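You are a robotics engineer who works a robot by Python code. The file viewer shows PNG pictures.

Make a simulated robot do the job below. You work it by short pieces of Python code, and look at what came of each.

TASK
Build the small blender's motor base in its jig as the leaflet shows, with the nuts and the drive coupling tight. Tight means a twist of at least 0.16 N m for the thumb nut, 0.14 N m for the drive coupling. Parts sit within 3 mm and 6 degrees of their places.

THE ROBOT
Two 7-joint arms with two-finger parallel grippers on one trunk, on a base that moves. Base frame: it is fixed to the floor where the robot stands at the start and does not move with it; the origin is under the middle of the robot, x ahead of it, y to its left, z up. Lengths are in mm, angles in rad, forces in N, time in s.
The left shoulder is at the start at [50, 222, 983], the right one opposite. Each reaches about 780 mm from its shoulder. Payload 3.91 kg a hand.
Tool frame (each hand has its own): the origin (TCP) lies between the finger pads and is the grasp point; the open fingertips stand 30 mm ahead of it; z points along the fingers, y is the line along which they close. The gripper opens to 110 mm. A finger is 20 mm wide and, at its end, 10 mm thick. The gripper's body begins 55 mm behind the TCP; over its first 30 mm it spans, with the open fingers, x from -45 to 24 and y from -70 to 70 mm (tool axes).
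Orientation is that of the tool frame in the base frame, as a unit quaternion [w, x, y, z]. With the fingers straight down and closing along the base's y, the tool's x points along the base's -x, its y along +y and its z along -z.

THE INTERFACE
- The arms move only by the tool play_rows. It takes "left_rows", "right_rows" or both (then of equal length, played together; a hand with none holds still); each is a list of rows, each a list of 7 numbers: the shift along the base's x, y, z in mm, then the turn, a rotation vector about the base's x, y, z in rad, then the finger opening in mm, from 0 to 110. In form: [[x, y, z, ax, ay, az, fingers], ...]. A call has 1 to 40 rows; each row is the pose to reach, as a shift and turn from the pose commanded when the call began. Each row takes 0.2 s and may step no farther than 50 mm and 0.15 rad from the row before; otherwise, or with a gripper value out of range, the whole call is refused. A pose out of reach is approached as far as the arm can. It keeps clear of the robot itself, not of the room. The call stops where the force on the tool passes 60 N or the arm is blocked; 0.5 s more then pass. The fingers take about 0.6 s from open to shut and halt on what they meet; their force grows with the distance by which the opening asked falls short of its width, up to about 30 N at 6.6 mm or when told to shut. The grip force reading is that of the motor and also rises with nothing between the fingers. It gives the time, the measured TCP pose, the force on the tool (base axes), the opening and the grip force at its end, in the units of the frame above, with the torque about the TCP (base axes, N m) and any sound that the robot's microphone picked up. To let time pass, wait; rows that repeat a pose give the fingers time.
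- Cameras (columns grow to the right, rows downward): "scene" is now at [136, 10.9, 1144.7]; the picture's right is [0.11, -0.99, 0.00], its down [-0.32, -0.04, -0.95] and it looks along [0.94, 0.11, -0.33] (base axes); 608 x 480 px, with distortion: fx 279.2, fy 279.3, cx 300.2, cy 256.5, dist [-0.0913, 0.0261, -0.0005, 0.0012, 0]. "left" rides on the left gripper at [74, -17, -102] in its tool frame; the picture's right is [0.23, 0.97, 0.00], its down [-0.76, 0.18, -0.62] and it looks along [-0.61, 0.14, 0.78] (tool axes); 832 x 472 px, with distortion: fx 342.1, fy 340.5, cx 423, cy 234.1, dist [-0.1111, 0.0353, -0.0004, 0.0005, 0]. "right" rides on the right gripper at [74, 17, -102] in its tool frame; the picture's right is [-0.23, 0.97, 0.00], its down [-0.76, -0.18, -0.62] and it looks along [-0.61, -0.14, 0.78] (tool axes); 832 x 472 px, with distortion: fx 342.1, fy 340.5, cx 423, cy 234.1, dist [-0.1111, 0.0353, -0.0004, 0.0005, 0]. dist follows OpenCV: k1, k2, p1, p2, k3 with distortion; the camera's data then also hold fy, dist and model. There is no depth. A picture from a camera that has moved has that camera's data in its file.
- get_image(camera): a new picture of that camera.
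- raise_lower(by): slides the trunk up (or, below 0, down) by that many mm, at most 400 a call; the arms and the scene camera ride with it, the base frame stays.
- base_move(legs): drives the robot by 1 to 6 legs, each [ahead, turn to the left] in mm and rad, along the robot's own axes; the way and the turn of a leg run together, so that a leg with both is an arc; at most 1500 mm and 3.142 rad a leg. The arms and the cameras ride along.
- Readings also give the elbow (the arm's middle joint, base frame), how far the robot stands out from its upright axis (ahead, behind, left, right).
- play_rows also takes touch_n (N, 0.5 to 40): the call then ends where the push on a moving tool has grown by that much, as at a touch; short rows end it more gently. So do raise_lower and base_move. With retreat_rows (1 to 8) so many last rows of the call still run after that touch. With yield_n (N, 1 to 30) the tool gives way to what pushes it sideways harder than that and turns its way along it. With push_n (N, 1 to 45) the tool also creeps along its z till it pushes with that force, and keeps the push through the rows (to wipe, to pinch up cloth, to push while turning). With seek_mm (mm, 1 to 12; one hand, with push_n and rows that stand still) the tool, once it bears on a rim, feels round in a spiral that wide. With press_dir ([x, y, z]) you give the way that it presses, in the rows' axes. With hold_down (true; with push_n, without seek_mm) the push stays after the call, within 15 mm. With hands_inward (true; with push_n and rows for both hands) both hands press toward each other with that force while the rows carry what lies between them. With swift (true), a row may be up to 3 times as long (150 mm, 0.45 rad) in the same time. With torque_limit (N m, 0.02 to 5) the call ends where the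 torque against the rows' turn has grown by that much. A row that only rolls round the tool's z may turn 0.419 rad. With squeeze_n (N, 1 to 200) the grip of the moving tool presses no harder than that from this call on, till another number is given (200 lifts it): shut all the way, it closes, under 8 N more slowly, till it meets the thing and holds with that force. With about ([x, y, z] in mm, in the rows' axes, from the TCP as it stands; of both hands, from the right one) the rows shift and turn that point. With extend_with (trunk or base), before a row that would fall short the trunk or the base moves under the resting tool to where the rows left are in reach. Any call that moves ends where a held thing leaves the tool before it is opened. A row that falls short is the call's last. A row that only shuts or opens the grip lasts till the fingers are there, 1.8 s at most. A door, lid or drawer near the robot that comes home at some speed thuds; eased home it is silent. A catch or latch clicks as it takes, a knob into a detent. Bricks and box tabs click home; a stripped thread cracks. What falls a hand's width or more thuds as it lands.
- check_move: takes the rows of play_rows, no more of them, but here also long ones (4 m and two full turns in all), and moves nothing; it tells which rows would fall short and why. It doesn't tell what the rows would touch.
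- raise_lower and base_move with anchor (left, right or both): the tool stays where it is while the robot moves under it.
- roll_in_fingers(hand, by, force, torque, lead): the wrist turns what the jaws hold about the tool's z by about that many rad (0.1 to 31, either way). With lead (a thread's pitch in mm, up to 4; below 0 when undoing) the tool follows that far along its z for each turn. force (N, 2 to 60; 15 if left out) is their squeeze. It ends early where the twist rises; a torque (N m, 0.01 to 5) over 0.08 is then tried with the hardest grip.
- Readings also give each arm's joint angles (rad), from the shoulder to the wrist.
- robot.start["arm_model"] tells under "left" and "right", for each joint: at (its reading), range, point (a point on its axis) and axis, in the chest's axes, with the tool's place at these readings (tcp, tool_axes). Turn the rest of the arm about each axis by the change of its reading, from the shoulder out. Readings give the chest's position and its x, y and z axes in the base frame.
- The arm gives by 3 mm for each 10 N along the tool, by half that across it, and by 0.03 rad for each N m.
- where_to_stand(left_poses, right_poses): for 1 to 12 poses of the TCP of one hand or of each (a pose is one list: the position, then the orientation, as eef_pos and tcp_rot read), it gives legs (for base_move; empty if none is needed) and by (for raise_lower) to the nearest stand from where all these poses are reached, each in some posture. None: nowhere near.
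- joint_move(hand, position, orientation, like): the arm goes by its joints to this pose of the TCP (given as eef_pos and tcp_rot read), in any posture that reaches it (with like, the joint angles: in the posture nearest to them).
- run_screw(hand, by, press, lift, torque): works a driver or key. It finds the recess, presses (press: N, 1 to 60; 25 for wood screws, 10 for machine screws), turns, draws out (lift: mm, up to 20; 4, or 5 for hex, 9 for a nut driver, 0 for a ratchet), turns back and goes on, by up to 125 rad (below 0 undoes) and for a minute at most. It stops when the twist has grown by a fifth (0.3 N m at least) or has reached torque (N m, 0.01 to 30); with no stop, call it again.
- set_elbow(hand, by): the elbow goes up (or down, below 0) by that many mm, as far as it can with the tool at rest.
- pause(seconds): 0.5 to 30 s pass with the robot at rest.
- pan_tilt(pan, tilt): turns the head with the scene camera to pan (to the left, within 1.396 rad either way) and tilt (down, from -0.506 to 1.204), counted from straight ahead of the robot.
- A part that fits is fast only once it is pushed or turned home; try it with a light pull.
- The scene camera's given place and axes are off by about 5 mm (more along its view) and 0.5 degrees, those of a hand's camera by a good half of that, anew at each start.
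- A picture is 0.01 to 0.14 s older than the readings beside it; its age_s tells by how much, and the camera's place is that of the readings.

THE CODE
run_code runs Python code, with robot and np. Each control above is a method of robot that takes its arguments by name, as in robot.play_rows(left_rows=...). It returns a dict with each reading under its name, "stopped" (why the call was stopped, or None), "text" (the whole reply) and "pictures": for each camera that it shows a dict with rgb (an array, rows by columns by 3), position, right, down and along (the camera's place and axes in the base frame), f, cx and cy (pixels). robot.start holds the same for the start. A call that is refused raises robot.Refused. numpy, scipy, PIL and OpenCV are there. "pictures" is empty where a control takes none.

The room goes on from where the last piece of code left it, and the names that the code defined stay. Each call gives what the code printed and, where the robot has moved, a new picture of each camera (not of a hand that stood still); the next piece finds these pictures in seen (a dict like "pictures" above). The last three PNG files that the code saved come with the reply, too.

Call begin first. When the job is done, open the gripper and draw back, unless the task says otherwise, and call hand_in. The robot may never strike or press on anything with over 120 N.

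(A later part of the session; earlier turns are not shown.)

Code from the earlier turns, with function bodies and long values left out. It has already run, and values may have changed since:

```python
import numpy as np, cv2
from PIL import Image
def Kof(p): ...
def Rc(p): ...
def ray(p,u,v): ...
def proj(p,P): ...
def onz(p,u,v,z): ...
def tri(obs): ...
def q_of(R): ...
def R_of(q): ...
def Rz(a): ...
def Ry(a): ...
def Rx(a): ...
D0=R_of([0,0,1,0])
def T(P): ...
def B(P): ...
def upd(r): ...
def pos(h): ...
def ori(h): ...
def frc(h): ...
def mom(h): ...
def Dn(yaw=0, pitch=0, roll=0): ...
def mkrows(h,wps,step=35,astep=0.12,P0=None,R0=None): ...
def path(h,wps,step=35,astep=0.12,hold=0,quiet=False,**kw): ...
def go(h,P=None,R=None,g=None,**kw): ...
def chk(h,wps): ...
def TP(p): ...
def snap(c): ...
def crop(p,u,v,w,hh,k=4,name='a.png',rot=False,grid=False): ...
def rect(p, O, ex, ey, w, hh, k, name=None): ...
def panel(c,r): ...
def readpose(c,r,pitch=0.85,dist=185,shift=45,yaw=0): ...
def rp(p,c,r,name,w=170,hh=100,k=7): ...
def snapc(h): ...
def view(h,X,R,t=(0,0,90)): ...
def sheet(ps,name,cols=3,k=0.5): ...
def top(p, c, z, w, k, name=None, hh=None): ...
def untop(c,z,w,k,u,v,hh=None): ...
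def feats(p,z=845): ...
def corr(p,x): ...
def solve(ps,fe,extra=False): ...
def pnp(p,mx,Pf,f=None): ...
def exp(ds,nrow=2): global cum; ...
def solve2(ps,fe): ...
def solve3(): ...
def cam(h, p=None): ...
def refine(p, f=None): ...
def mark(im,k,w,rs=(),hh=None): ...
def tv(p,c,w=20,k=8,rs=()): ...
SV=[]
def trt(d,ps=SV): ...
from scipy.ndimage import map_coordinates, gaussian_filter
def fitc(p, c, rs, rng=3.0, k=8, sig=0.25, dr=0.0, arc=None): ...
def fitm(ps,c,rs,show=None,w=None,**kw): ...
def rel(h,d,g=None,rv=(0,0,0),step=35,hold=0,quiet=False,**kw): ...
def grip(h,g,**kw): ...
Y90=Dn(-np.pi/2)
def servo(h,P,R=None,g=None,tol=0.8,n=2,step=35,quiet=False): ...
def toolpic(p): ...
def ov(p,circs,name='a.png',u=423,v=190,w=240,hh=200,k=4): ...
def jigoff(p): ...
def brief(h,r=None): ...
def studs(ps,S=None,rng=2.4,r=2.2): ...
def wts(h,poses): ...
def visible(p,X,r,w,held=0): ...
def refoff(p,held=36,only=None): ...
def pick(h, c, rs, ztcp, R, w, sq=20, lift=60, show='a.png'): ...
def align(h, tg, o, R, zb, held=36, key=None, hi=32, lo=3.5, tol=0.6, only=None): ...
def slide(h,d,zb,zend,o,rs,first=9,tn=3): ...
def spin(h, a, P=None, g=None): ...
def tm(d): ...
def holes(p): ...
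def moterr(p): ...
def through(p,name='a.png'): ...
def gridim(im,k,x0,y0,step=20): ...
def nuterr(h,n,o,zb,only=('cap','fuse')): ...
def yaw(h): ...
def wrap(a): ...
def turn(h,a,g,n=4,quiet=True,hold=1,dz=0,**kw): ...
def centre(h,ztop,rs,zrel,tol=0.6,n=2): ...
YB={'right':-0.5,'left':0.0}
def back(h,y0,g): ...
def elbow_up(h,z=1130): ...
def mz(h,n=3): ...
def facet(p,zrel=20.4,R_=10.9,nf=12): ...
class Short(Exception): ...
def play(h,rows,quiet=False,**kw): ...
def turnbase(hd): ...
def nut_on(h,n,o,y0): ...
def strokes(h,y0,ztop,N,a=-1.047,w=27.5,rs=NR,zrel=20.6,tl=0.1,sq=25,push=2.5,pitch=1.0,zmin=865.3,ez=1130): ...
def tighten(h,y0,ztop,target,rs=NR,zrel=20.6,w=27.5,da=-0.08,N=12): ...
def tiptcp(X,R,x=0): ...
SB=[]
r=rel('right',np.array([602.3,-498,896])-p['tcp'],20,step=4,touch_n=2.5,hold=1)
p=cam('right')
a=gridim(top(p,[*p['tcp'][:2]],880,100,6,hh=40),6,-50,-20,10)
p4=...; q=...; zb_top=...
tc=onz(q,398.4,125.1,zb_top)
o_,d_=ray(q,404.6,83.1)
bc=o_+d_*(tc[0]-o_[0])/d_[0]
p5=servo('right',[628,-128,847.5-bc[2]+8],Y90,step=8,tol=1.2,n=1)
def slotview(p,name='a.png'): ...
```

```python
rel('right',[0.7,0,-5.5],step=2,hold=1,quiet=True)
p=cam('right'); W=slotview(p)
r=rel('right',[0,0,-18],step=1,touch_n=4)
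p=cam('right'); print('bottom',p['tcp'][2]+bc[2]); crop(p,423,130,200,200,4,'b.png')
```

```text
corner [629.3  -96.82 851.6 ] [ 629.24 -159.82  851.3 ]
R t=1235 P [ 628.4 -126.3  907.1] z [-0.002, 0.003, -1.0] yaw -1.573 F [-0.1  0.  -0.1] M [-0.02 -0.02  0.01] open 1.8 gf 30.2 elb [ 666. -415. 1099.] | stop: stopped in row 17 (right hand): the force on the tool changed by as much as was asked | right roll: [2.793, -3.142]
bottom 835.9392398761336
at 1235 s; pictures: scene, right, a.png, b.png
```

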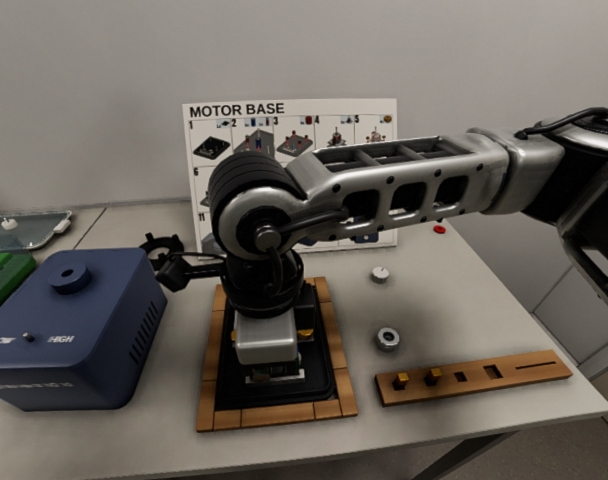

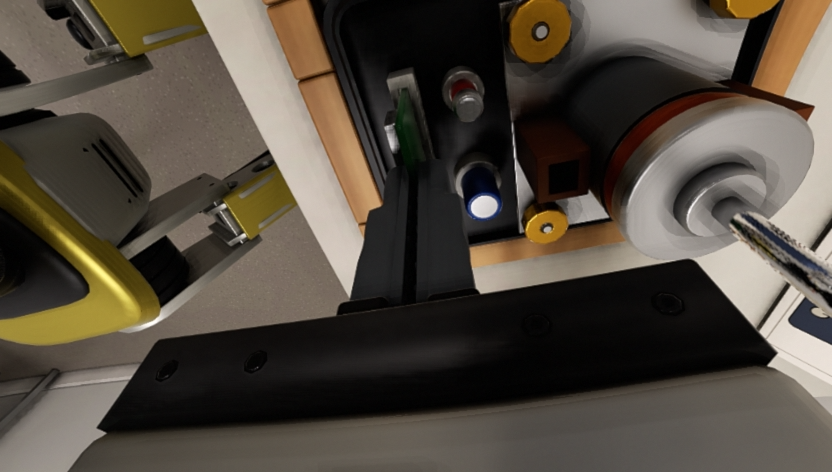

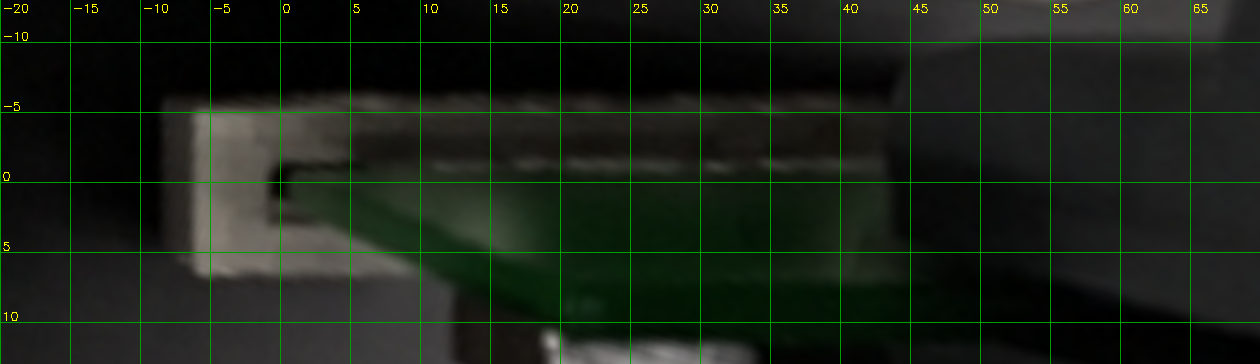

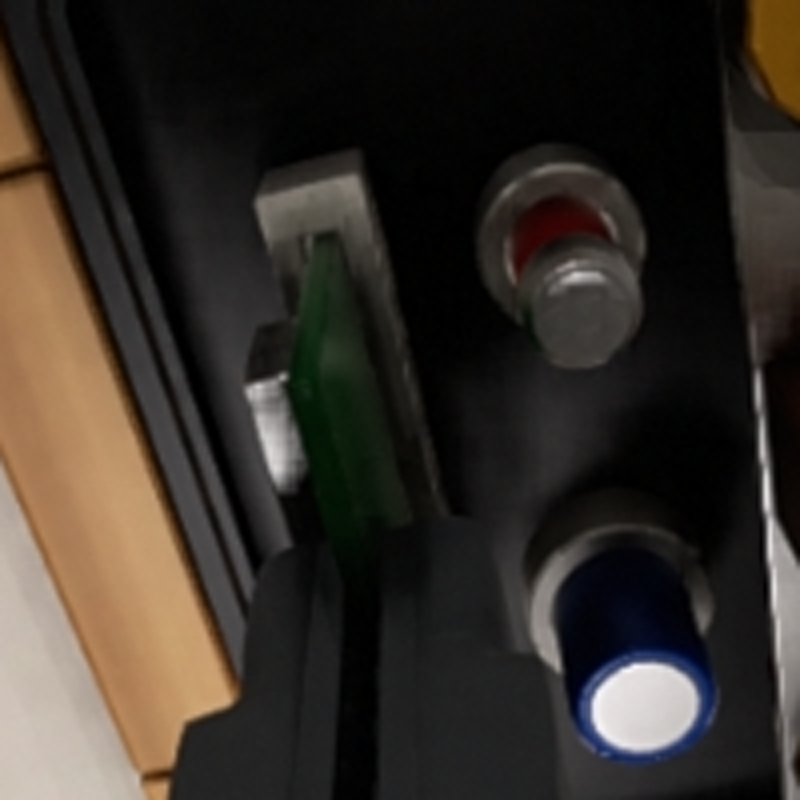

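```python
r=play('right',[[0,0,0,0,0,0,0]]*8,push_n=12)
p=cam('right'); print('bottom',p['tcp'][2]+bc[2]); a=ov(p,[],None,u=410,v=120,w=100,hh=120,k=6)
r=play('right',[[0,0,0,0,0,0,0]]*2)
sheet([ov(p4,[],None,u=410,v=120,w=100,hh=120,k=6),a],'a.png',2,1)
```

```text
R t=1236 P [ 628.4 -126.   906.9] z [-0.003, -0.002, -1.0] yaw -1.573 F [ 0.3 -1.4 13. ] M [-0.18  0.   -0.02] open 1.8 gf 29.9 elb [ 669. -415. 1099.] | stop:  | right roll: [2.793, -3.142]
bottom 835.3520344800213
R t=1237 P [ 628.4 -125.9  906.9] z [-0.0, -0.003, -1.0] yaw -1.573 F [-0.8 -1.3 11.7] M [-0.22  0.06  0.01] open 1.8 gf 30.0 elb [ 669. -415. 1099.] | stop:  | right roll: [2.793, -3.142]
at 1237 s; pictures: scene, a.png
```

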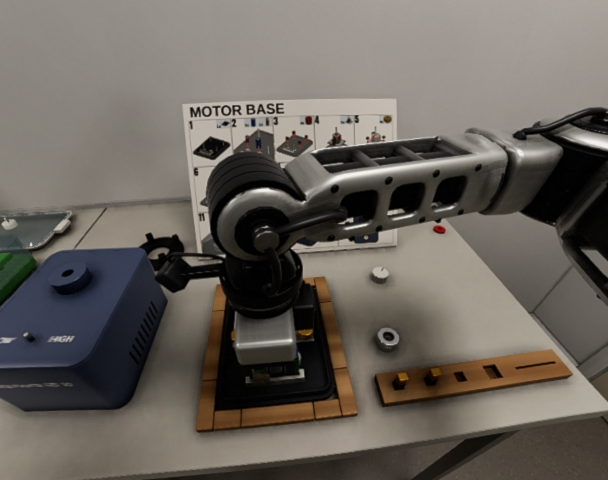

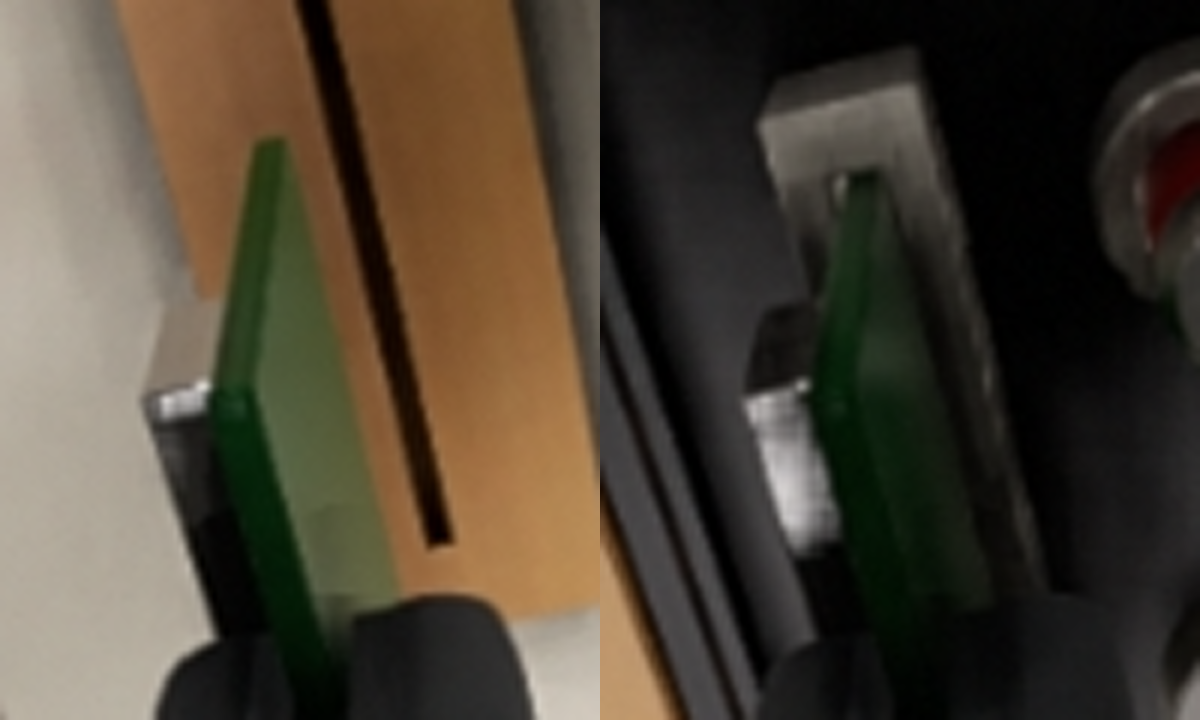

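```python
for i in range(6):
    r=rel('right',[0,0,1.0],hold=3,quiet=True); print(pos('right'),frc('right'),[l for l in r['text'].split('\n') if 'heard' in l])
    if frc('right')[2]<-2.5: break
```

```text
[ 628.38 -125.86  906.9 ] [-0.08 -0.8   9.2 ] []
[ 628.5  -125.79  906.9 ] [-0.79 -1.26  6.4 ] []
[ 628.38 -126.79  907.1 ] [0.34 1.05 3.7 ] []
[ 629.16 -127.88  908.  ] [0.09 0.39 0.2 ] []
[ 629.16 -127.88  908.  ] [0.12 0.08 0.1 ] []
[ 629.11 -127.16  908.7 ] [-0.77  0.68  0.6 ] []
at 1242 s; pictures: scene
```

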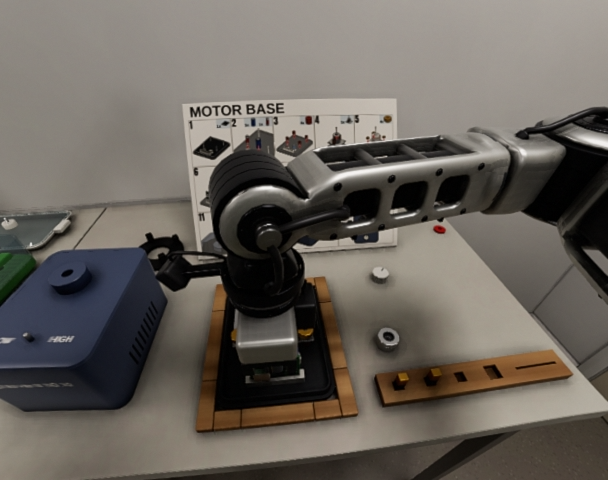

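```python
rel('right',[0,-0.7,0.5],hold=2); p=cam('right'); W=slotview(p); print(np.round(p['Rt'][:,2],4).tolist())
r=rel('right',[0,0,-4],step=0.6,touch_n=4)
r=play('right',[[0,0,0,0,0,0,0]]*10,push_n=22)
p=cam('right'); print('bottom',p['tcp'][2]+bc[2]); ov(p,[],'b.png',u=410,v=120,w=100,hh=120,k=6);
```

```text
R t=1243 P [ 628.  -128.5  909.5] z [-0.004, 0.005, -1.0] yaw -1.575 F [-0.7 -0.8 -0.5] M [-0.02  0.    0.01] open 1.8 gf 29.9 elb [ 666. -418. 1098.] | stop:  | right roll: [2.793, -3.142]
corner [628.01 -97.01 838.45] [ 627.77 -160.01  838.23]
[-0.0031, 0.0035, -1.0]
R t=1245 P [ 628.7 -127.4  906.9] z [-0.004, 0.005, -1.0] yaw -1.573 F [ 0.3  0.6 -0.2] M [-0.03  0.03  0.  ] open 1.8 gf 29.7 elb [ 666. -415. 1101.] | stop: stopped in row 7 (right hand): the force on the tool changed by as much as was asked | right roll: [2.793, -3.142]
R t=1247 P [ 628.6 -126.9  906.6] z [0.003, -0.0, -1.0] yaw -1.575 F [-0.1 -1.8 20.4] M [-0.29  0.05 -0.01] open 1.8 gf 29.9 elb [ 668. -413. 1098.] | stop:  | right roll: [2.793, -3.142]
bottom 835.8316769692351
at 1247 s; pictures: scene, a.png, b.png
```

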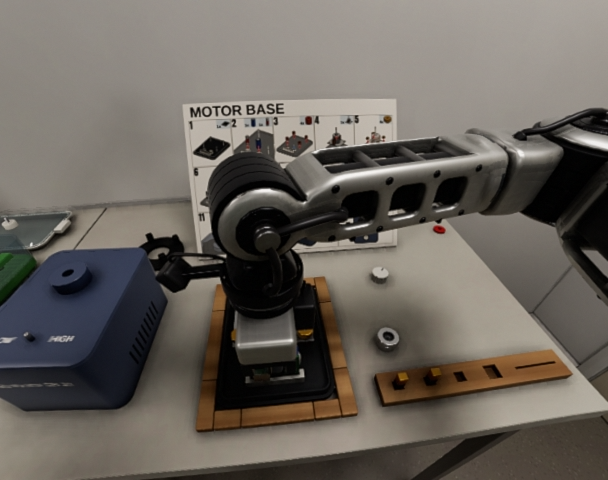

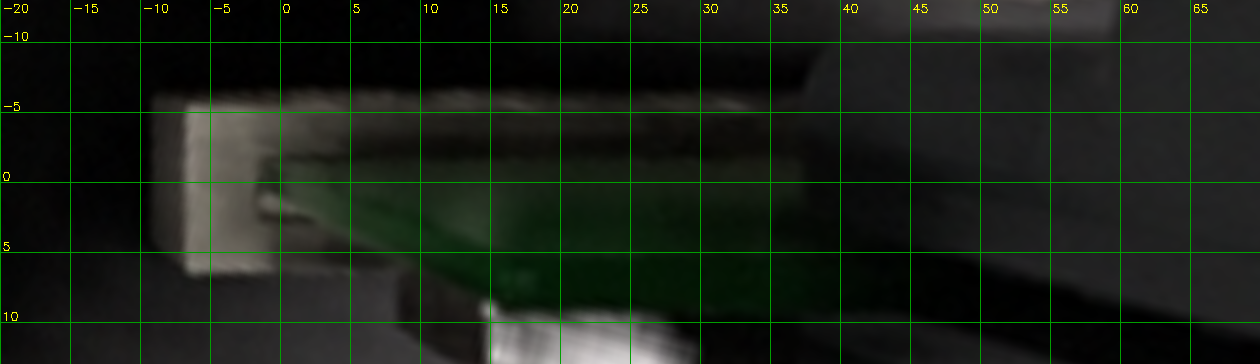

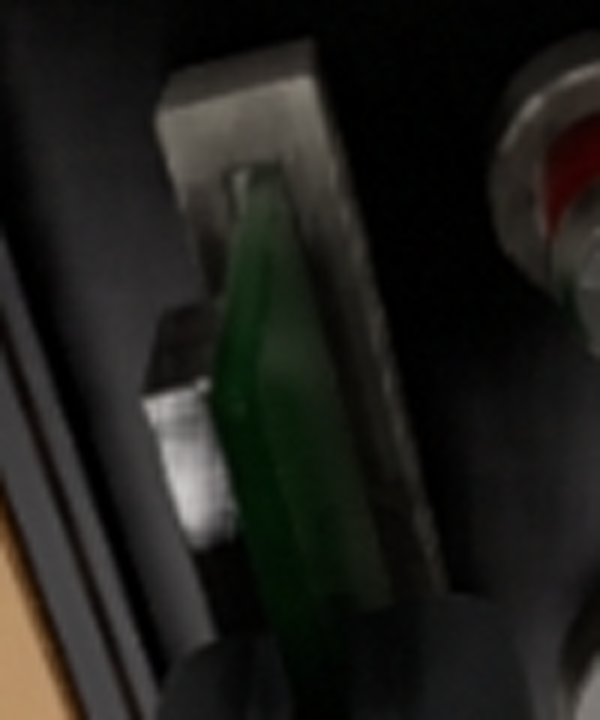

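```python
rel('right',[0,0,5.5],step=1,hold=2)
grip('right',14); rel('right',[0,0,45],step=8,hold=1)
SB2=[cam('right')]
for P,R in[([610,-128,990],Dn(-0.9)),([560,-128,960],Dn(0,0.35))]:
    go('right',P,R,110,hold=2); SB2.append(cam('right'))
sheet([gridim(top(p,[628.5,-128],891,100,6,hh=40),6,-50,-20,10) for p in SB2[:2]]+[gridim(top(p,[628.5,-128],847.5,100,6,hh=40),6,-50,-20,10) for p in SB2[:2]],'a.png',2,1)
Image.fromarray(gridim(rect(SB2[2],[627.3,-78,900],[0,-1,0],[0,0,-1],100,70,9),9,-50,0,10)).save('b.png')
```

```text
R t=1249 P [ 628.7 -126.9  906.7] z [-0.001, 0.002, -1.0] yaw -1.571 F [-1.5 -0.4  9. ] M [-0.14  0.   -0.01] open 1.8 gf 29.1 elb [ 668. -413. 1098.] | stop:  | right roll: [2.793, -3.142]
R t=1250 P [ 628.6 -126.9  907.1] z [-0.004, 0.005, -1.0] yaw -1.571 F [ 0.1 -1.4 -0.1] M [-0.   -0.01  0.01] open 13.8 gf 0.0 elb [ 668. -415. 1100.] | stop:  | right roll: [2.793, -3.142]
R t=1252 P [ 628.7 -128.9  948.2] z [-0.002, 0.006, -1.0] yaw -1.573 F [-0.5 -0.6  0.7] M [-0.02  0.01 -0.01] open 13.8 gf 0.1 elb [ 661. -413. 1123.] | stop:  | right roll: [3.665, -3.142]
R t=1254 P [ 609.6 -126.5  990.3] z [-0.003, -0.001, -1.0] yaw -0.897 F [-0.2 -0.1 -0.1] M [ 0.02 -0.02  0.04] open 109.6 gf 0.0 elb [ 664. -406. 1130.] | stop:  | right roll: [4.189, -2.618]
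R t=1256 P [ 563.3 -128.5  962.2] z [0.327, -0.008, -0.945] yaw -0.054 F [-0.1 -0.1  0. ] M [ 0.01 -0.01 -0.01] open 109.6 gf 0.0 elb [ 663. -365. 1159.] | stop:  | right hand out of reach, approached as far as the arm can: row 8 (row 8: the arm would meet the robot's body; short by 4.0 mm and 0.052 rad) ; right roll: [3.84, 0.0]
Traceback (most recent call last):
  File "code114", line 6, in <module>
    go('right',P,R,110,hold=2); SB2.append(cam('right'))
    ~~^^^^^^^^^^^^^^^^^^^^^^^^
  File "code7", line 38, in go
    def go(h,P=None,R=None,g=None,**kw): return path(h,[(P,R,g)],**kw)
                                                ~~~~^^^^^^^^^^^^^^^^^^
  File "code7", line 37, in path
    return play(h,rows,quiet,**kw)
  File "code85", line 5, in play
    if 'out of reach' in r['text'] or (r['stopped'] and not kw): brief(h,r); raise Short()
                                                                             ^^^^^^^^^^^^^
Short
at 1256 s; pictures: scene, right
```

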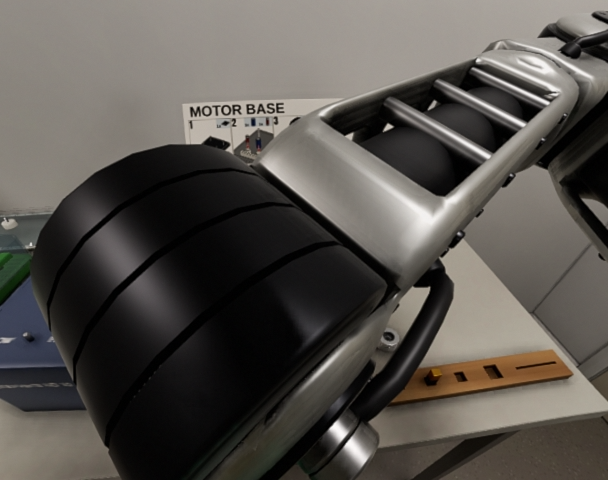

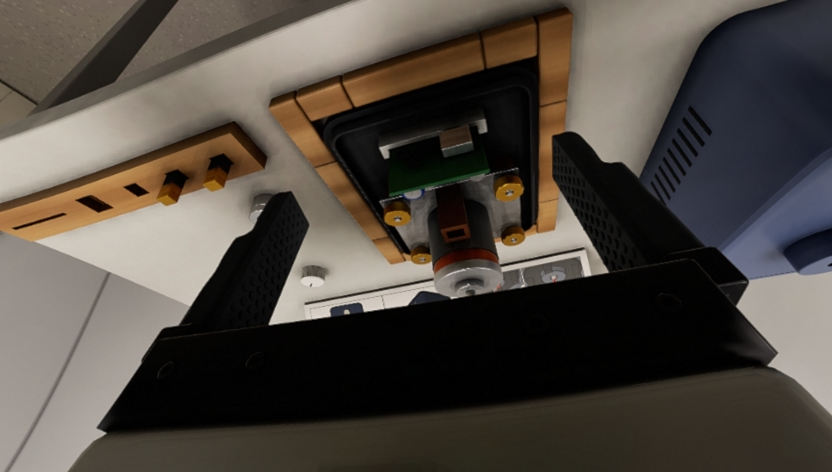

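```python
SB2.append(cam('right'))
go('right',[610,-200,975],Dn(-0.6),60,step=20,astep=.08)
go('right',[603,-290,950],Y90,28)
def br(im,g=2.0): return np.clip(255*(im/255.)**(1/g),0,255).astype(np.uint8)
sheet([gridim(br(top(p,[628.5,-128],891,100,6,hh=40)),6,-50,-20,10) for p in SB2[:2]]+[gridim(br(top(p,[628.5,-128],847.5,100,6,hh=40)),6,-50,-20,10) for p in SB2[:2]],'a.png',2,1)
Image.fromarray(gridim(br(rect(SB2[2],[627.3,-78,900],[0,-1,0],[0,0,-1],100,70,9)),9,-50,0,10)).save('b.png')
```

```text
R t=1258 P [ 609.7 -200.3  975.5] z [-0.002, 0.001, -1.0] yaw -0.600 F [-0.3 -0.3 -0.4] M [-0.01  0.01  0.01] open 59.8 gf 0.1 elb [ 637. -485. 1127.] | stop:  | right roll: [4.887, -2.269]
R t=1260 P [ 603.3 -290.4  948.6] z [0.003, 0.005, -1.0] yaw -1.573 F [-0.2  0.9 -0.4] M [ 0.02  0.05 -0.01] open 27.8 gf 0.1 elb [ 569. -576. 1111.] | stop:  | right roll: [3.142, -2.967]
at 1260 s; pictures: scene, right, a.png, b.png
```

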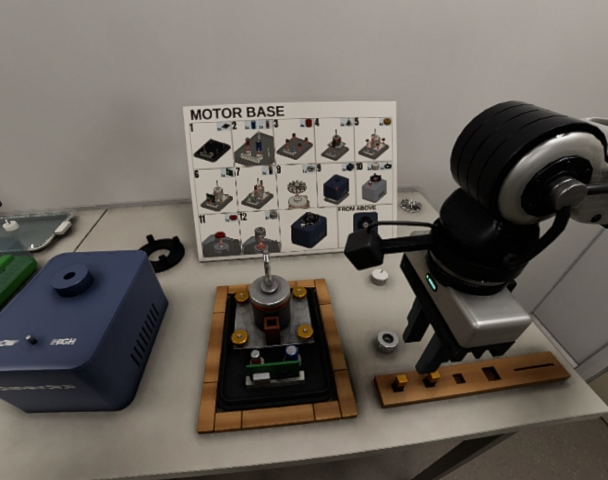

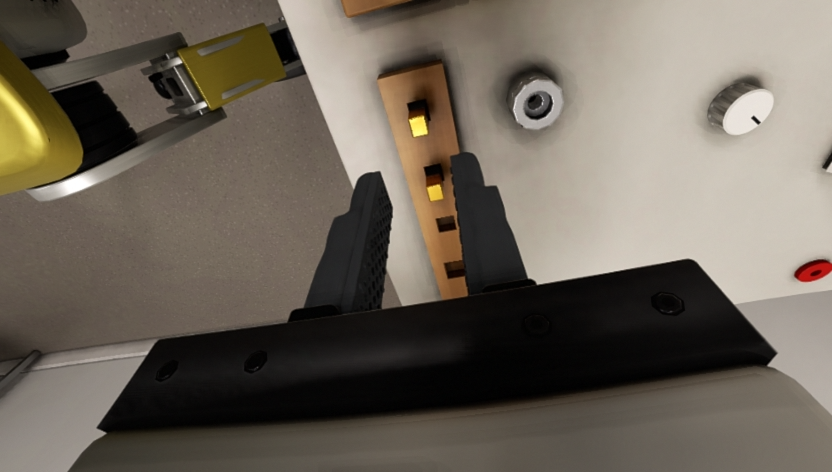

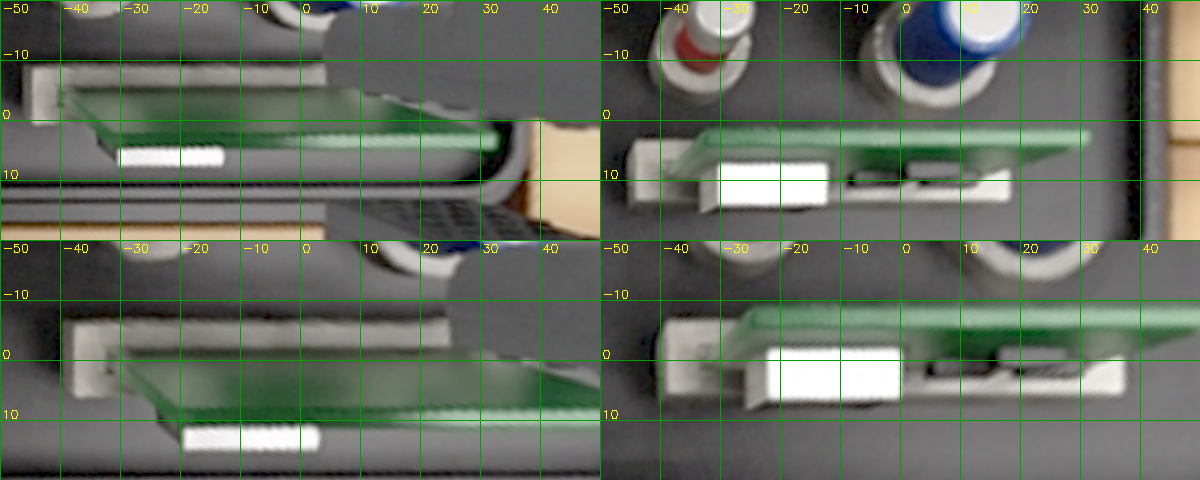

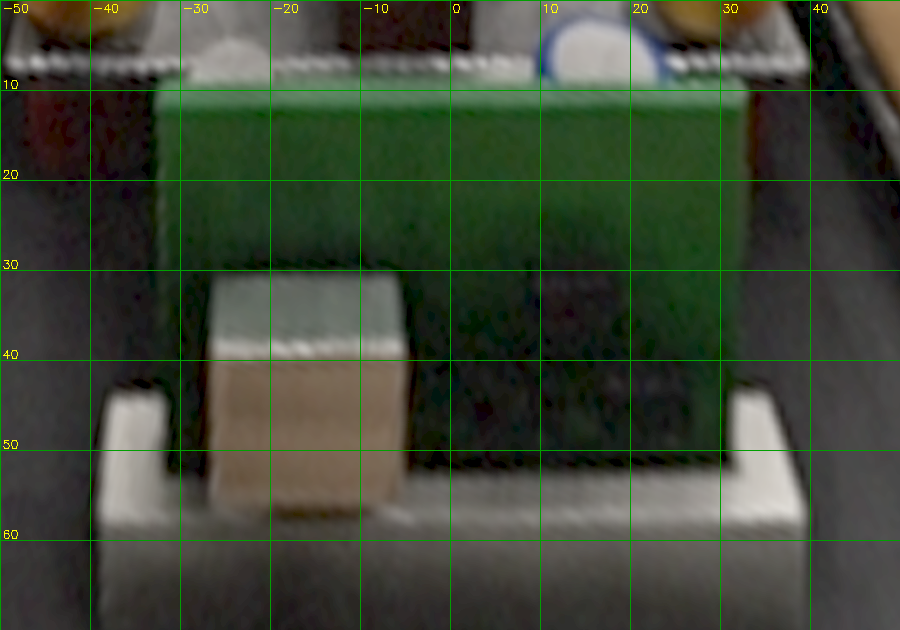

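```python
go('right',[620,-128,955],Y90,22,step=25,quiet=True)
p=servo('right',[627.5,-128.2,930],Y90,22,step=8)
r=rel('right',np.array([627.5,-128.2,907.5])-p['tcp'],step=4,touch_n=2.5,hold=1)
grip('right',0,squeeze_n=200)
rel('right',[0,0,1.5],hold=2)
for i in range(6):
    if frc('right')[0]>1.8: break
    rel('right',[-0.5,0,0],hold=3,quiet=True); print(pos('right'),frc('right'),mom('right'))
p=cam('right'); W=slotview(p); print(np.round(p['Rt'][:,2],4).tolist())
```

```text
right at [ 627.49 -128.62  931.1 ] err [-0.01 -0.42  1.1 ] rot [ 1. -0. -0.] it 1 stop None
R t=1265 P [ 626.9 -128.9  906.2] z [-0.001, 0.002, -1.0] yaw -1.571 F [ 0.4  0.  -0.1] M [-0.   -0.02  0.  ] open 21.7 gf 0.1 elb [ 667. -414. 1108.] | stop:  | right roll: [2.793, -3.142]
R t=1266 P [ 627.4 -129.   906.1] z [0.003, 0.003, -1.0] yaw -1.571 F [ 1.   0.4 -0.7] M [-0.02 -0.13  0.02] open 2.1 gf 29.8 elb [ 667. -414. 1108.] | stop:  | right roll: [2.793, -3.142]
R t=1267 P [ 629.2 -128.9  906.6] z [0.002, 0.001, -1.0] yaw -1.571 F [ 0.1 -0.7 -0.5] M [-0.01 -0.02  0.02] open 2.1 gf 29.9 elb [ 665. -415. 1110.] | stop:  | right roll: [2.793, -3.142]
[ 628.94 -128.86  906.6 ] [ 2.93 -0.65  0.  ] [ 0.   -0.16  0.05]
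corner [628.76 -97.62 836.13] [ 628.68 -160.62  836.12]
[0.0041, 0.0002, -1.0]
at 1268 s; pictures: scene, right, a.png
```

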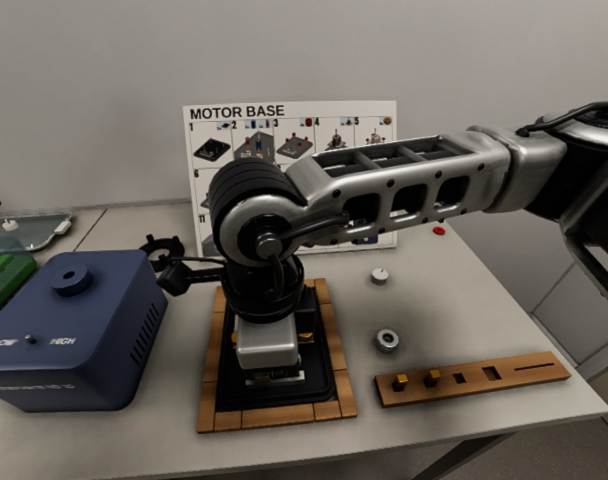

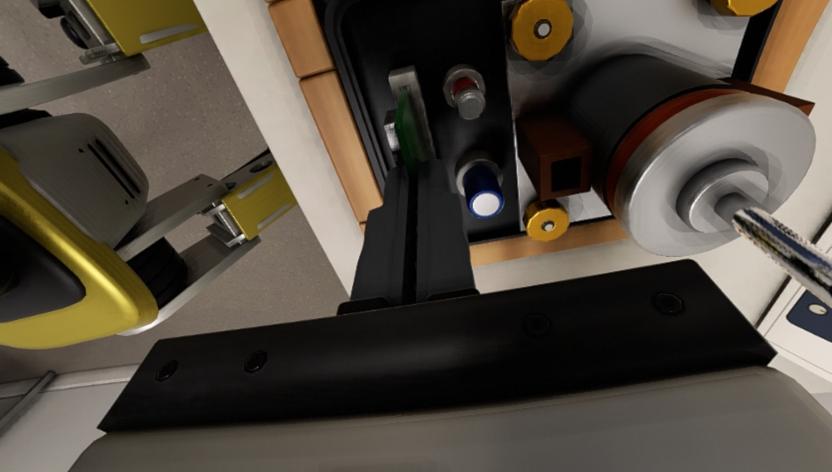

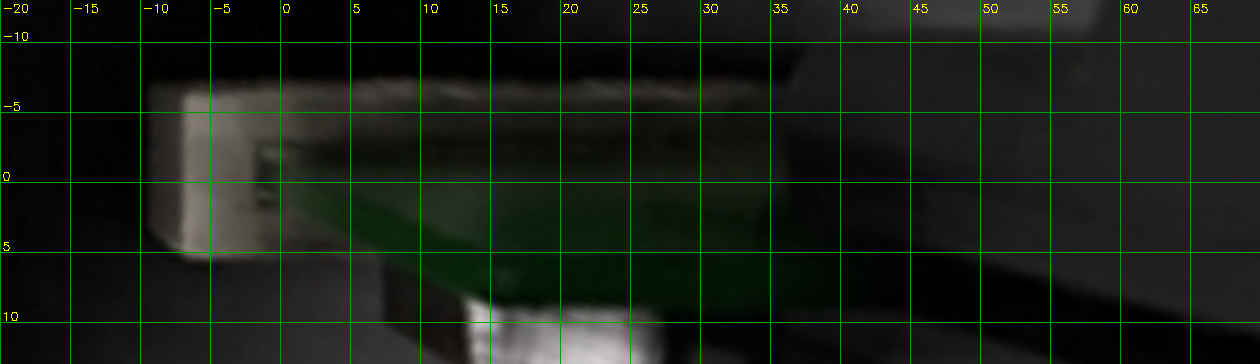

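```python
rel('right',[0.25,0,-1.5],step=0.5,hold=3)
play('right',[[0,0,0,0,0,0,g] for g in(2,4,6,9,12,14,14)])
rel('right',[0,0,45],step=8,hold=1)
SB2=[cam('right')]
go('right',[610,-128,990],Dn(-0.9),110,hold=2); SB2.append(cam('right'))
sheet([gridim(br(top(p,[628.5,-128],891,100,6,hh=40)),6,-50,-20,10) for p in SB2[:2]]+[gridim(br(top(p,[628.5,-128],847.5,100,6,hh=40)),6,-50,-20,10) for p in SB2[:2]],'a.png',2,1)
```

```text
R t=1269 P [ 627.6 -128.1  906.1] z [0.004, 0.001, -1.0] yaw -1.573 F [ 2.8 -0.9 -0.6] M [-0.01 -0.17  0.02] open 2.1 gf 29.6 elb [ 668. -415. 1105.] | stop:  | right roll: [2.793, -3.142]
R t=1271 P [ 627.1 -128.   905.9] z [-0.001, 0.002, -1.0] yaw -1.571 F [-0.7  0.1 -0.1] M [-0.01  0.   -0.03] open 13.8 gf 0.0 elb [ 666. -415. 1108.] | stop:  | right roll: [2.793, -3.142]
R t=1273 P [ 627.4 -126.3  950.2] z [0.0, 0.003, -1.0] yaw -1.571 F [-0.2  0.1 -0.1] M [-0.03 -0.02 -0.01] open 13.8 gf 0.1 elb [ 665. -416. 1130.] | stop:  | right roll: [3.665, -3.142]
R t=1274 P [ 608.7 -128.4  991.8] z [-0.0, -0.004, -1.0] yaw -0.901 F [0.6 0.3 0. ] M [ 0.02  0.04 -0.02] open 110.1 gf 0.0 elb [ 664. -411. 1141.] | stop:  | right roll: [4.189, -2.618]
at 1275 s; pictures: scene, right, a.png
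```

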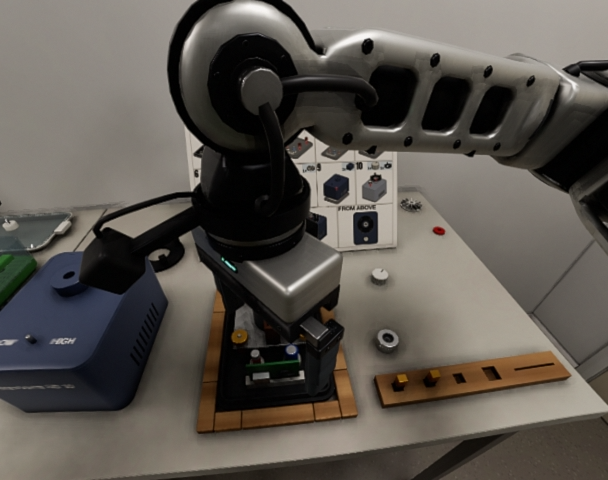

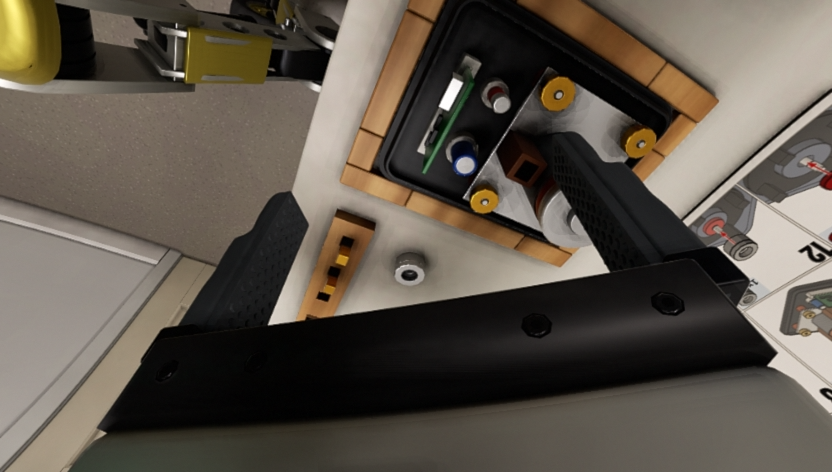

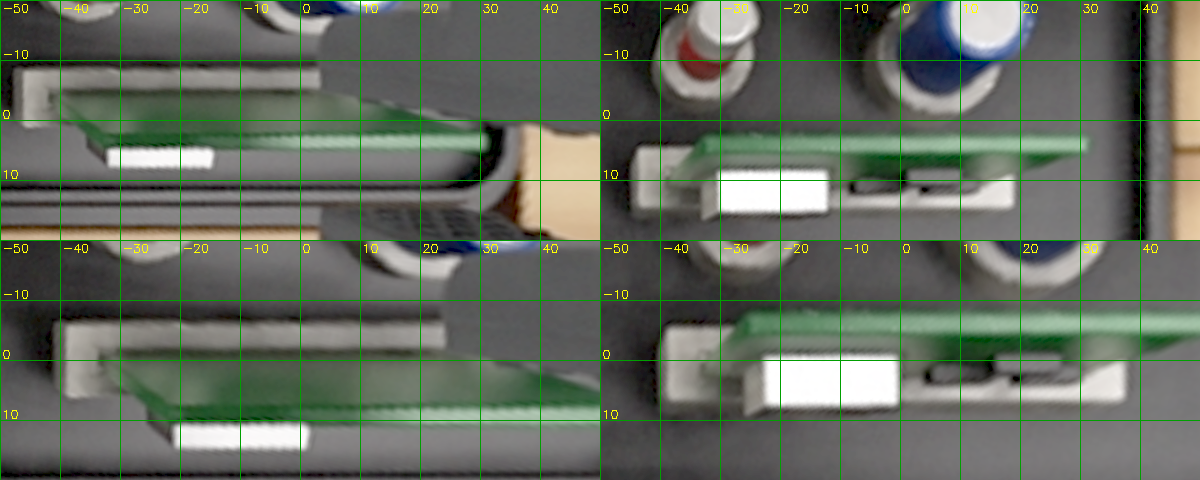

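```python
go('right',[640,-128,1040],Dn(-0.3),110,quiet=True); go('right',[690,-128,1040],Dn(0),hold=2,quiet=True); H1=cam('right')
go('right',[722,-128,1040],Y90,hold=2,quiet=True); H2=cam('right')
go('right',[750,-128,1040],Dn(-3.1),hold=2,quiet=True); H3=cam('right')
RB=Dn(np.pi,0.3)
go('right',[620,-290,990],Dn(-3.1),26,quiet=True)
go('right',[612,-288,925],RB,26,hold=2); B1=cam('right')
ims=[gridim(br(top(p,[x,-128],895.4,36,10)),10,-18,-18,5) for p,x in((H1,684),(H2,684),(H2,760),(H3,760))]
ims+=[gridim(br(top(p,[603,y],858.5,36,10),1.3),10,-18,-18,5) for p,y in((B1,-287.7),(SV[0],-287.7),(B1,-332.7),(SV[1],-332.7))]
sheet(ims,'a.png',4,1)
```

```text
R t=1287 P [ 611.5 -287.7  925.8] z [-0.299, -0.001, -0.954] yaw -3.140 F [-0.4 -0.2  0.6] M [-0.06  0.02 -0.02] open 25.7 gf 0.0 elb [ 576. -552. 1177.] | stop:  | right roll: [2.094, -4.363]
at 1287 s; pictures: scene, right, a.png
```

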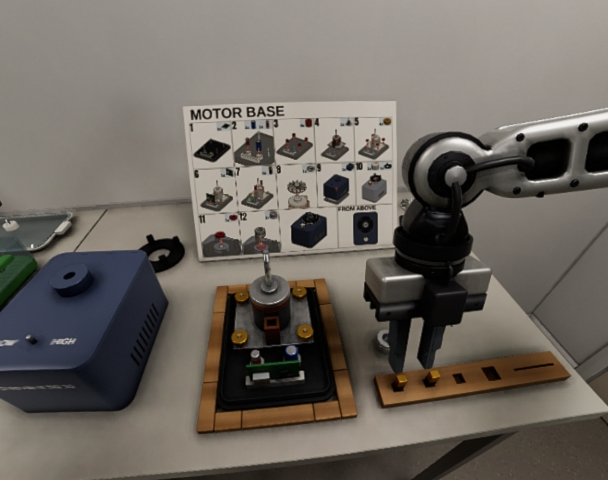

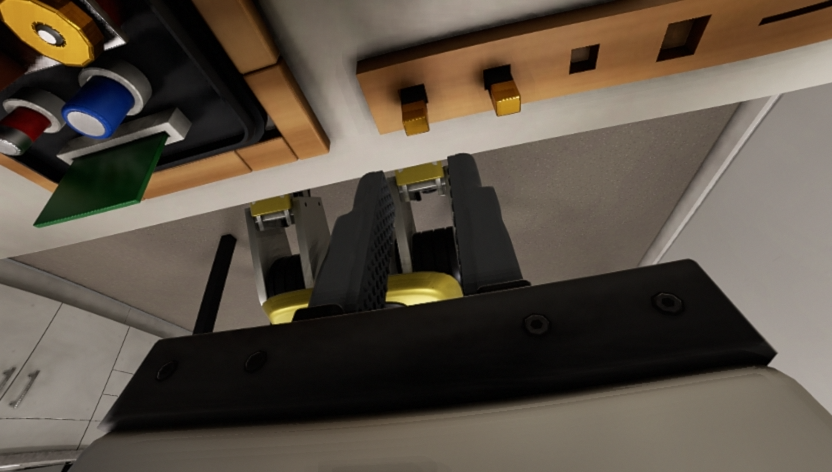

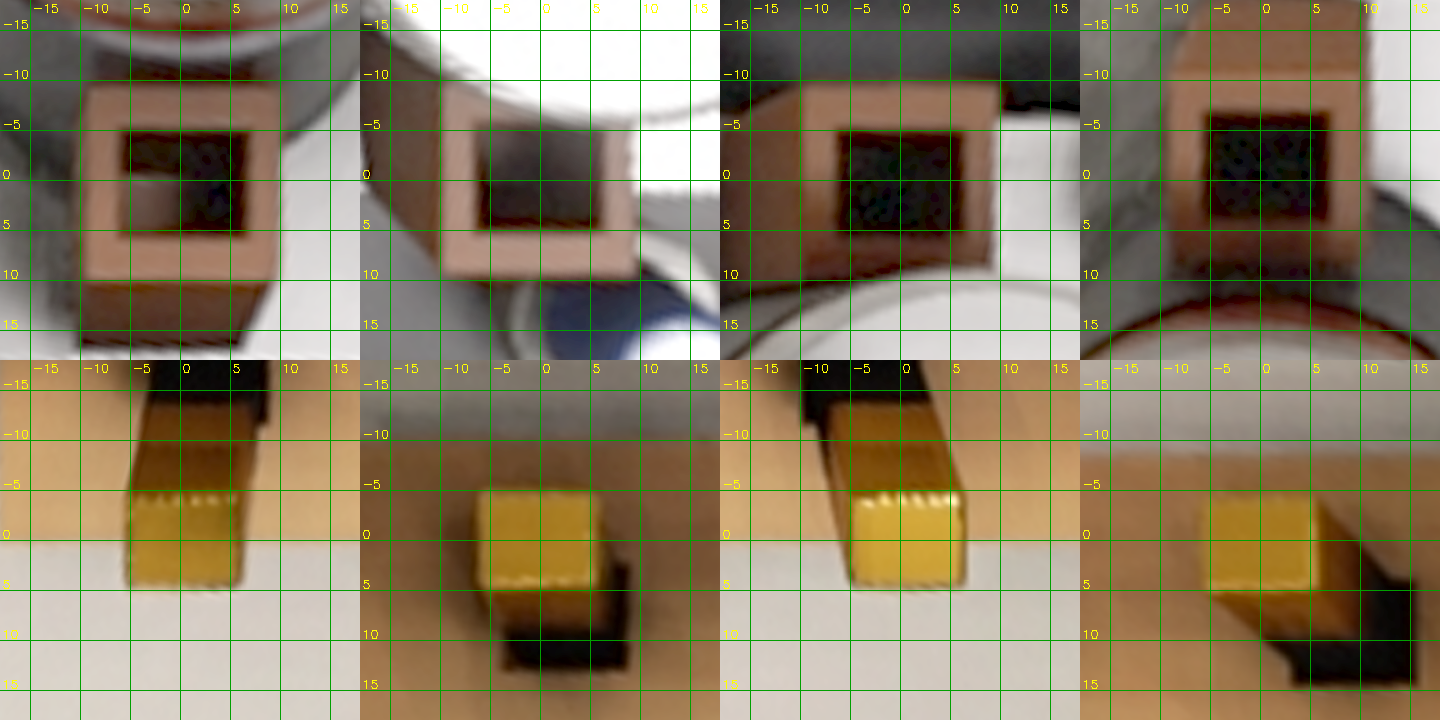

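```python
def fitr(p,c,hx,hy,rng=2.5,k=8,sig=0.25,sides='NSEW'):
    w=int(2*(max(hx,hy)+rng+2)); im=np.sqrt(top(p,c,c[2],w,k).astype(float)+8); c_=(w*k-1)/2
    gy=np.linalg.norm(np.dstack([gaussian_filter(im[...,i],sig*k,order=(1,0)) for i in range(3)]),axis=2); gx=np.linalg.norm(np.dstack([gaussian_filter(im[...,i],sig*k,order=(0,1)) for i in range(3)]),axis=2)
    t=np.linspace(-.8,.8,13)
    def sc(du,dv):
        s=0
        for sg,nm in((-1,'N'),(1,'S')):
            if nm in sides: s+=np.sqrt(map_coordinates(gy,[c_+(dv+sg*hx+0*t)*k,c_+(du+t*hy)*k],order=1)).mean()
        for sg,nm in((-1,'W'),(1,'E')):
            if nm in sides: s+=np.sqrt(map_coordinates(gx,[c_+(dv+t*hx)*k,c_+(du+sg*hy+0*t)*k],order=1)).mean()
        return s
    g=np.arange(-rng,rng+.01,0.15); b=max((sc(a,b_),a,b_) for a in g for b_ in g)
    return np.array([c[0]-b[2],c[1]-b[1],c[2]])
def rct(c,hx,hy): return [np.array(c)+[a*hx,b*hy,0] for a,b in((1,1),(1,-1),(-1,-1),(-1,1))]
def pick_brush(y):
    c=np.array([602.9,y,858.5]); tp=lambda c: tiptcp([c[0],c[1],850.5],RB,2)
    p=servo('right',tp(c)+[0,0,22],RB,24,step=10,tol=1.2,n=1); c=fitr(p,c,4.9,5.9); print(c)
    r=rel('right',tp(c)-p['tcp'],step=4,touch_n=2.5,hold=1,quiet=True)
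    for i in range(2):
        p=cam('right'); c=fitr(p,c,4.9,5.9); d=tp(c)-p['tcp']-[0,0.5,0]*np.array([0,1,0]); print('  off',d,r['stopped'])
        if np.abs(d).max()<0.8: break
        rel('right',d*.8,hold=1,quiet=True)
    grip('right',0,squeeze_n=25); p=cam('right'); c=fitr(p,c,4.9,5.9,sides='NSW'); o=p['Rt'].T@(c-p['tcp']); Rg=p['Rt']; print('in hand',o)
    rel('right',[0,0,12],step=3,quiet=True); rel('right',[0,0,50],step=12,hold=1)
    p=cam('right'); c=p['tcp']+p['Rt']@o
    ov(p,[rct(c,5,6),rct(c-[0,0,34.1],5,6)],'a.png',w=120,hh=130,v=160,k=6); return o,Rg
oBr,Rg=pick_brush(-288)
```

```text
right at [ 608.91 -287.69  901.59] err [-0.95  0.31 -0.16] rot [-2.  2.  3.] it 1 stop None
[ 601.8 -287.9  858.5]
  off [ 0.35 -1.24 -0.03] None
  off [-0.11 -0.13 -0.66] None
R t=1292 P [ 607.9 -288.7  881. ] z [-0.293, -0.004, -0.956] yaw -3.140 F [0.1 0.5 0.5] M [ 0.01 -0.03  0.  ] open 10.8 gf 20.6 elb [ 586. -549. 1162.] | stop:  | right roll: [1.92, -4.363]
in hand [ 0.01 -0.04 22.71]
R t=1294 P [ 608.4 -288.1  942.4] z [-0.293, -0.004, -0.956] yaw -3.140 F [ 0.6 -0.3  0.6] M [0.03 0.   0.  ] open 10.8 gf 20.8 elb [ 570. -554. 1181.] | stop:  | right roll: [2.094, -4.363]
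at 1294 s; pictures: scene, right, a.png
```

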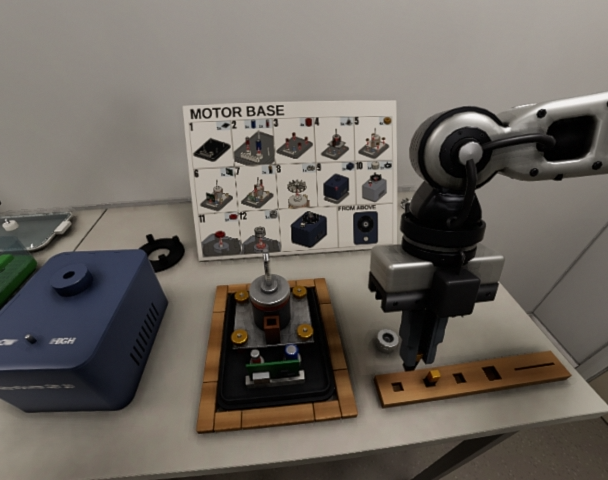

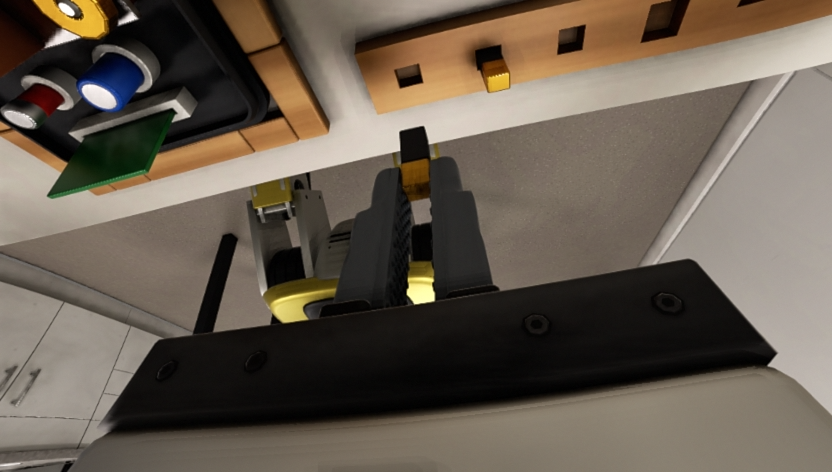

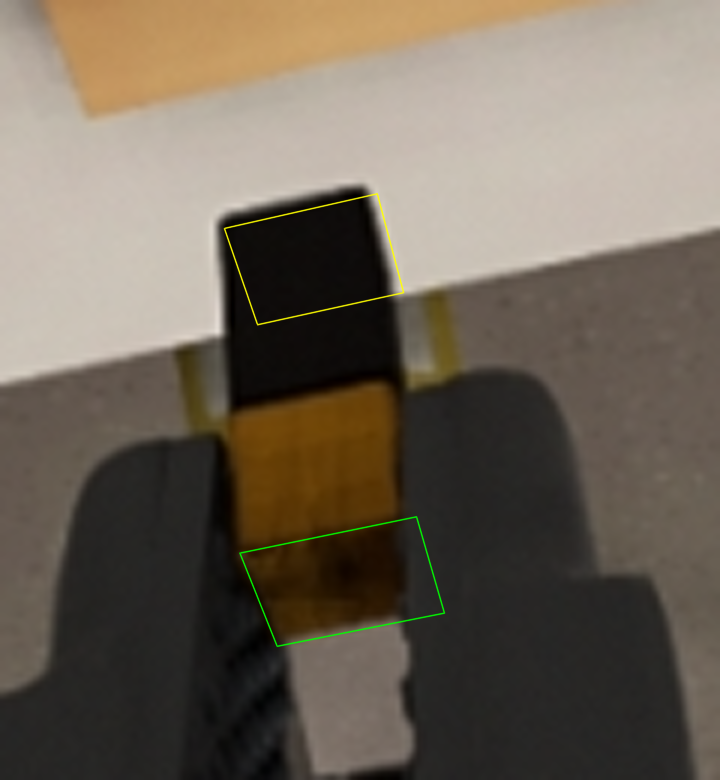

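```python
def put_brush(hc,R,Rg,o):
    ob=o+Rg.T@[0,0,-34.1]     # bottom centre in tool axes
    tp=lambda c,dz: np.array(c)+[0,0,dz]-R@ob
    go('right',tp(hc,100),R,quiet=True)
    go('right',tp(hc,18),R,step=10,touch_n=3,hold=1,quiet=True)
    p=cam('right'); c=fitr(p,hc,5.4,6.4); d=c-(p['tcp']+p['Rt']@ob); print('hole',c-hc,'d',d)
    a=ov(p,[rct(c,5.4,6.4),rct(p['tcp']+p['Rt']@ob,5,6)],None,w=100,hh=130,v=130,k=6)
    rel('right',[d[0],d[1],d[2]+9],step=3,hold=1,quiet=True)
    for i in range(3):
        p=cam('right'); c=fitr(p,hc,9.8,9.8,sides='NSEW'.replace('N' if R[0,2]>0 else 'S','')); d=c-(p['tcp']+p['Rt']@ob); print('rim',c-hc,'d',d)
        if np.hypot(*d[:2])<0.5 or i==2: break
        rel('right',[d[0]*.7,d[1]*.7,0],hold=1,quiet=True)
    b=ov(p,[rct(c,5.4,6.4),rct(p['tcp']+p['Rt']@ob,5,6),rct(c,9.8,9.8)],None,w=100,hh=130,v=130,k=6); sheet([a,b],'a.png',2,1)
    return d,ob
oBr=oBr+[0.8,-0.4,0]
go('right',[640,-270,1050],RB,quiet=True)
d,ob=put_brush(np.array([760.3,-128.2,895.4]),RB,Rg,oBr)
```

```text
hole [ 1.45 -0.2   0.  ] d [  1.14   1.04 -17.96]
rim [ 1.   -0.95  0.  ] d [-0.18 -0.56 -9.89]
rim [ 1.15 -0.95  0.  ] d [ 0.03 -0.69 -9.99]
rim [ 0.55 -0.5   0.  ] d [ -0.32   0.83 -10.71]
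at 1303 s; pictures: scene, right, a.png
```

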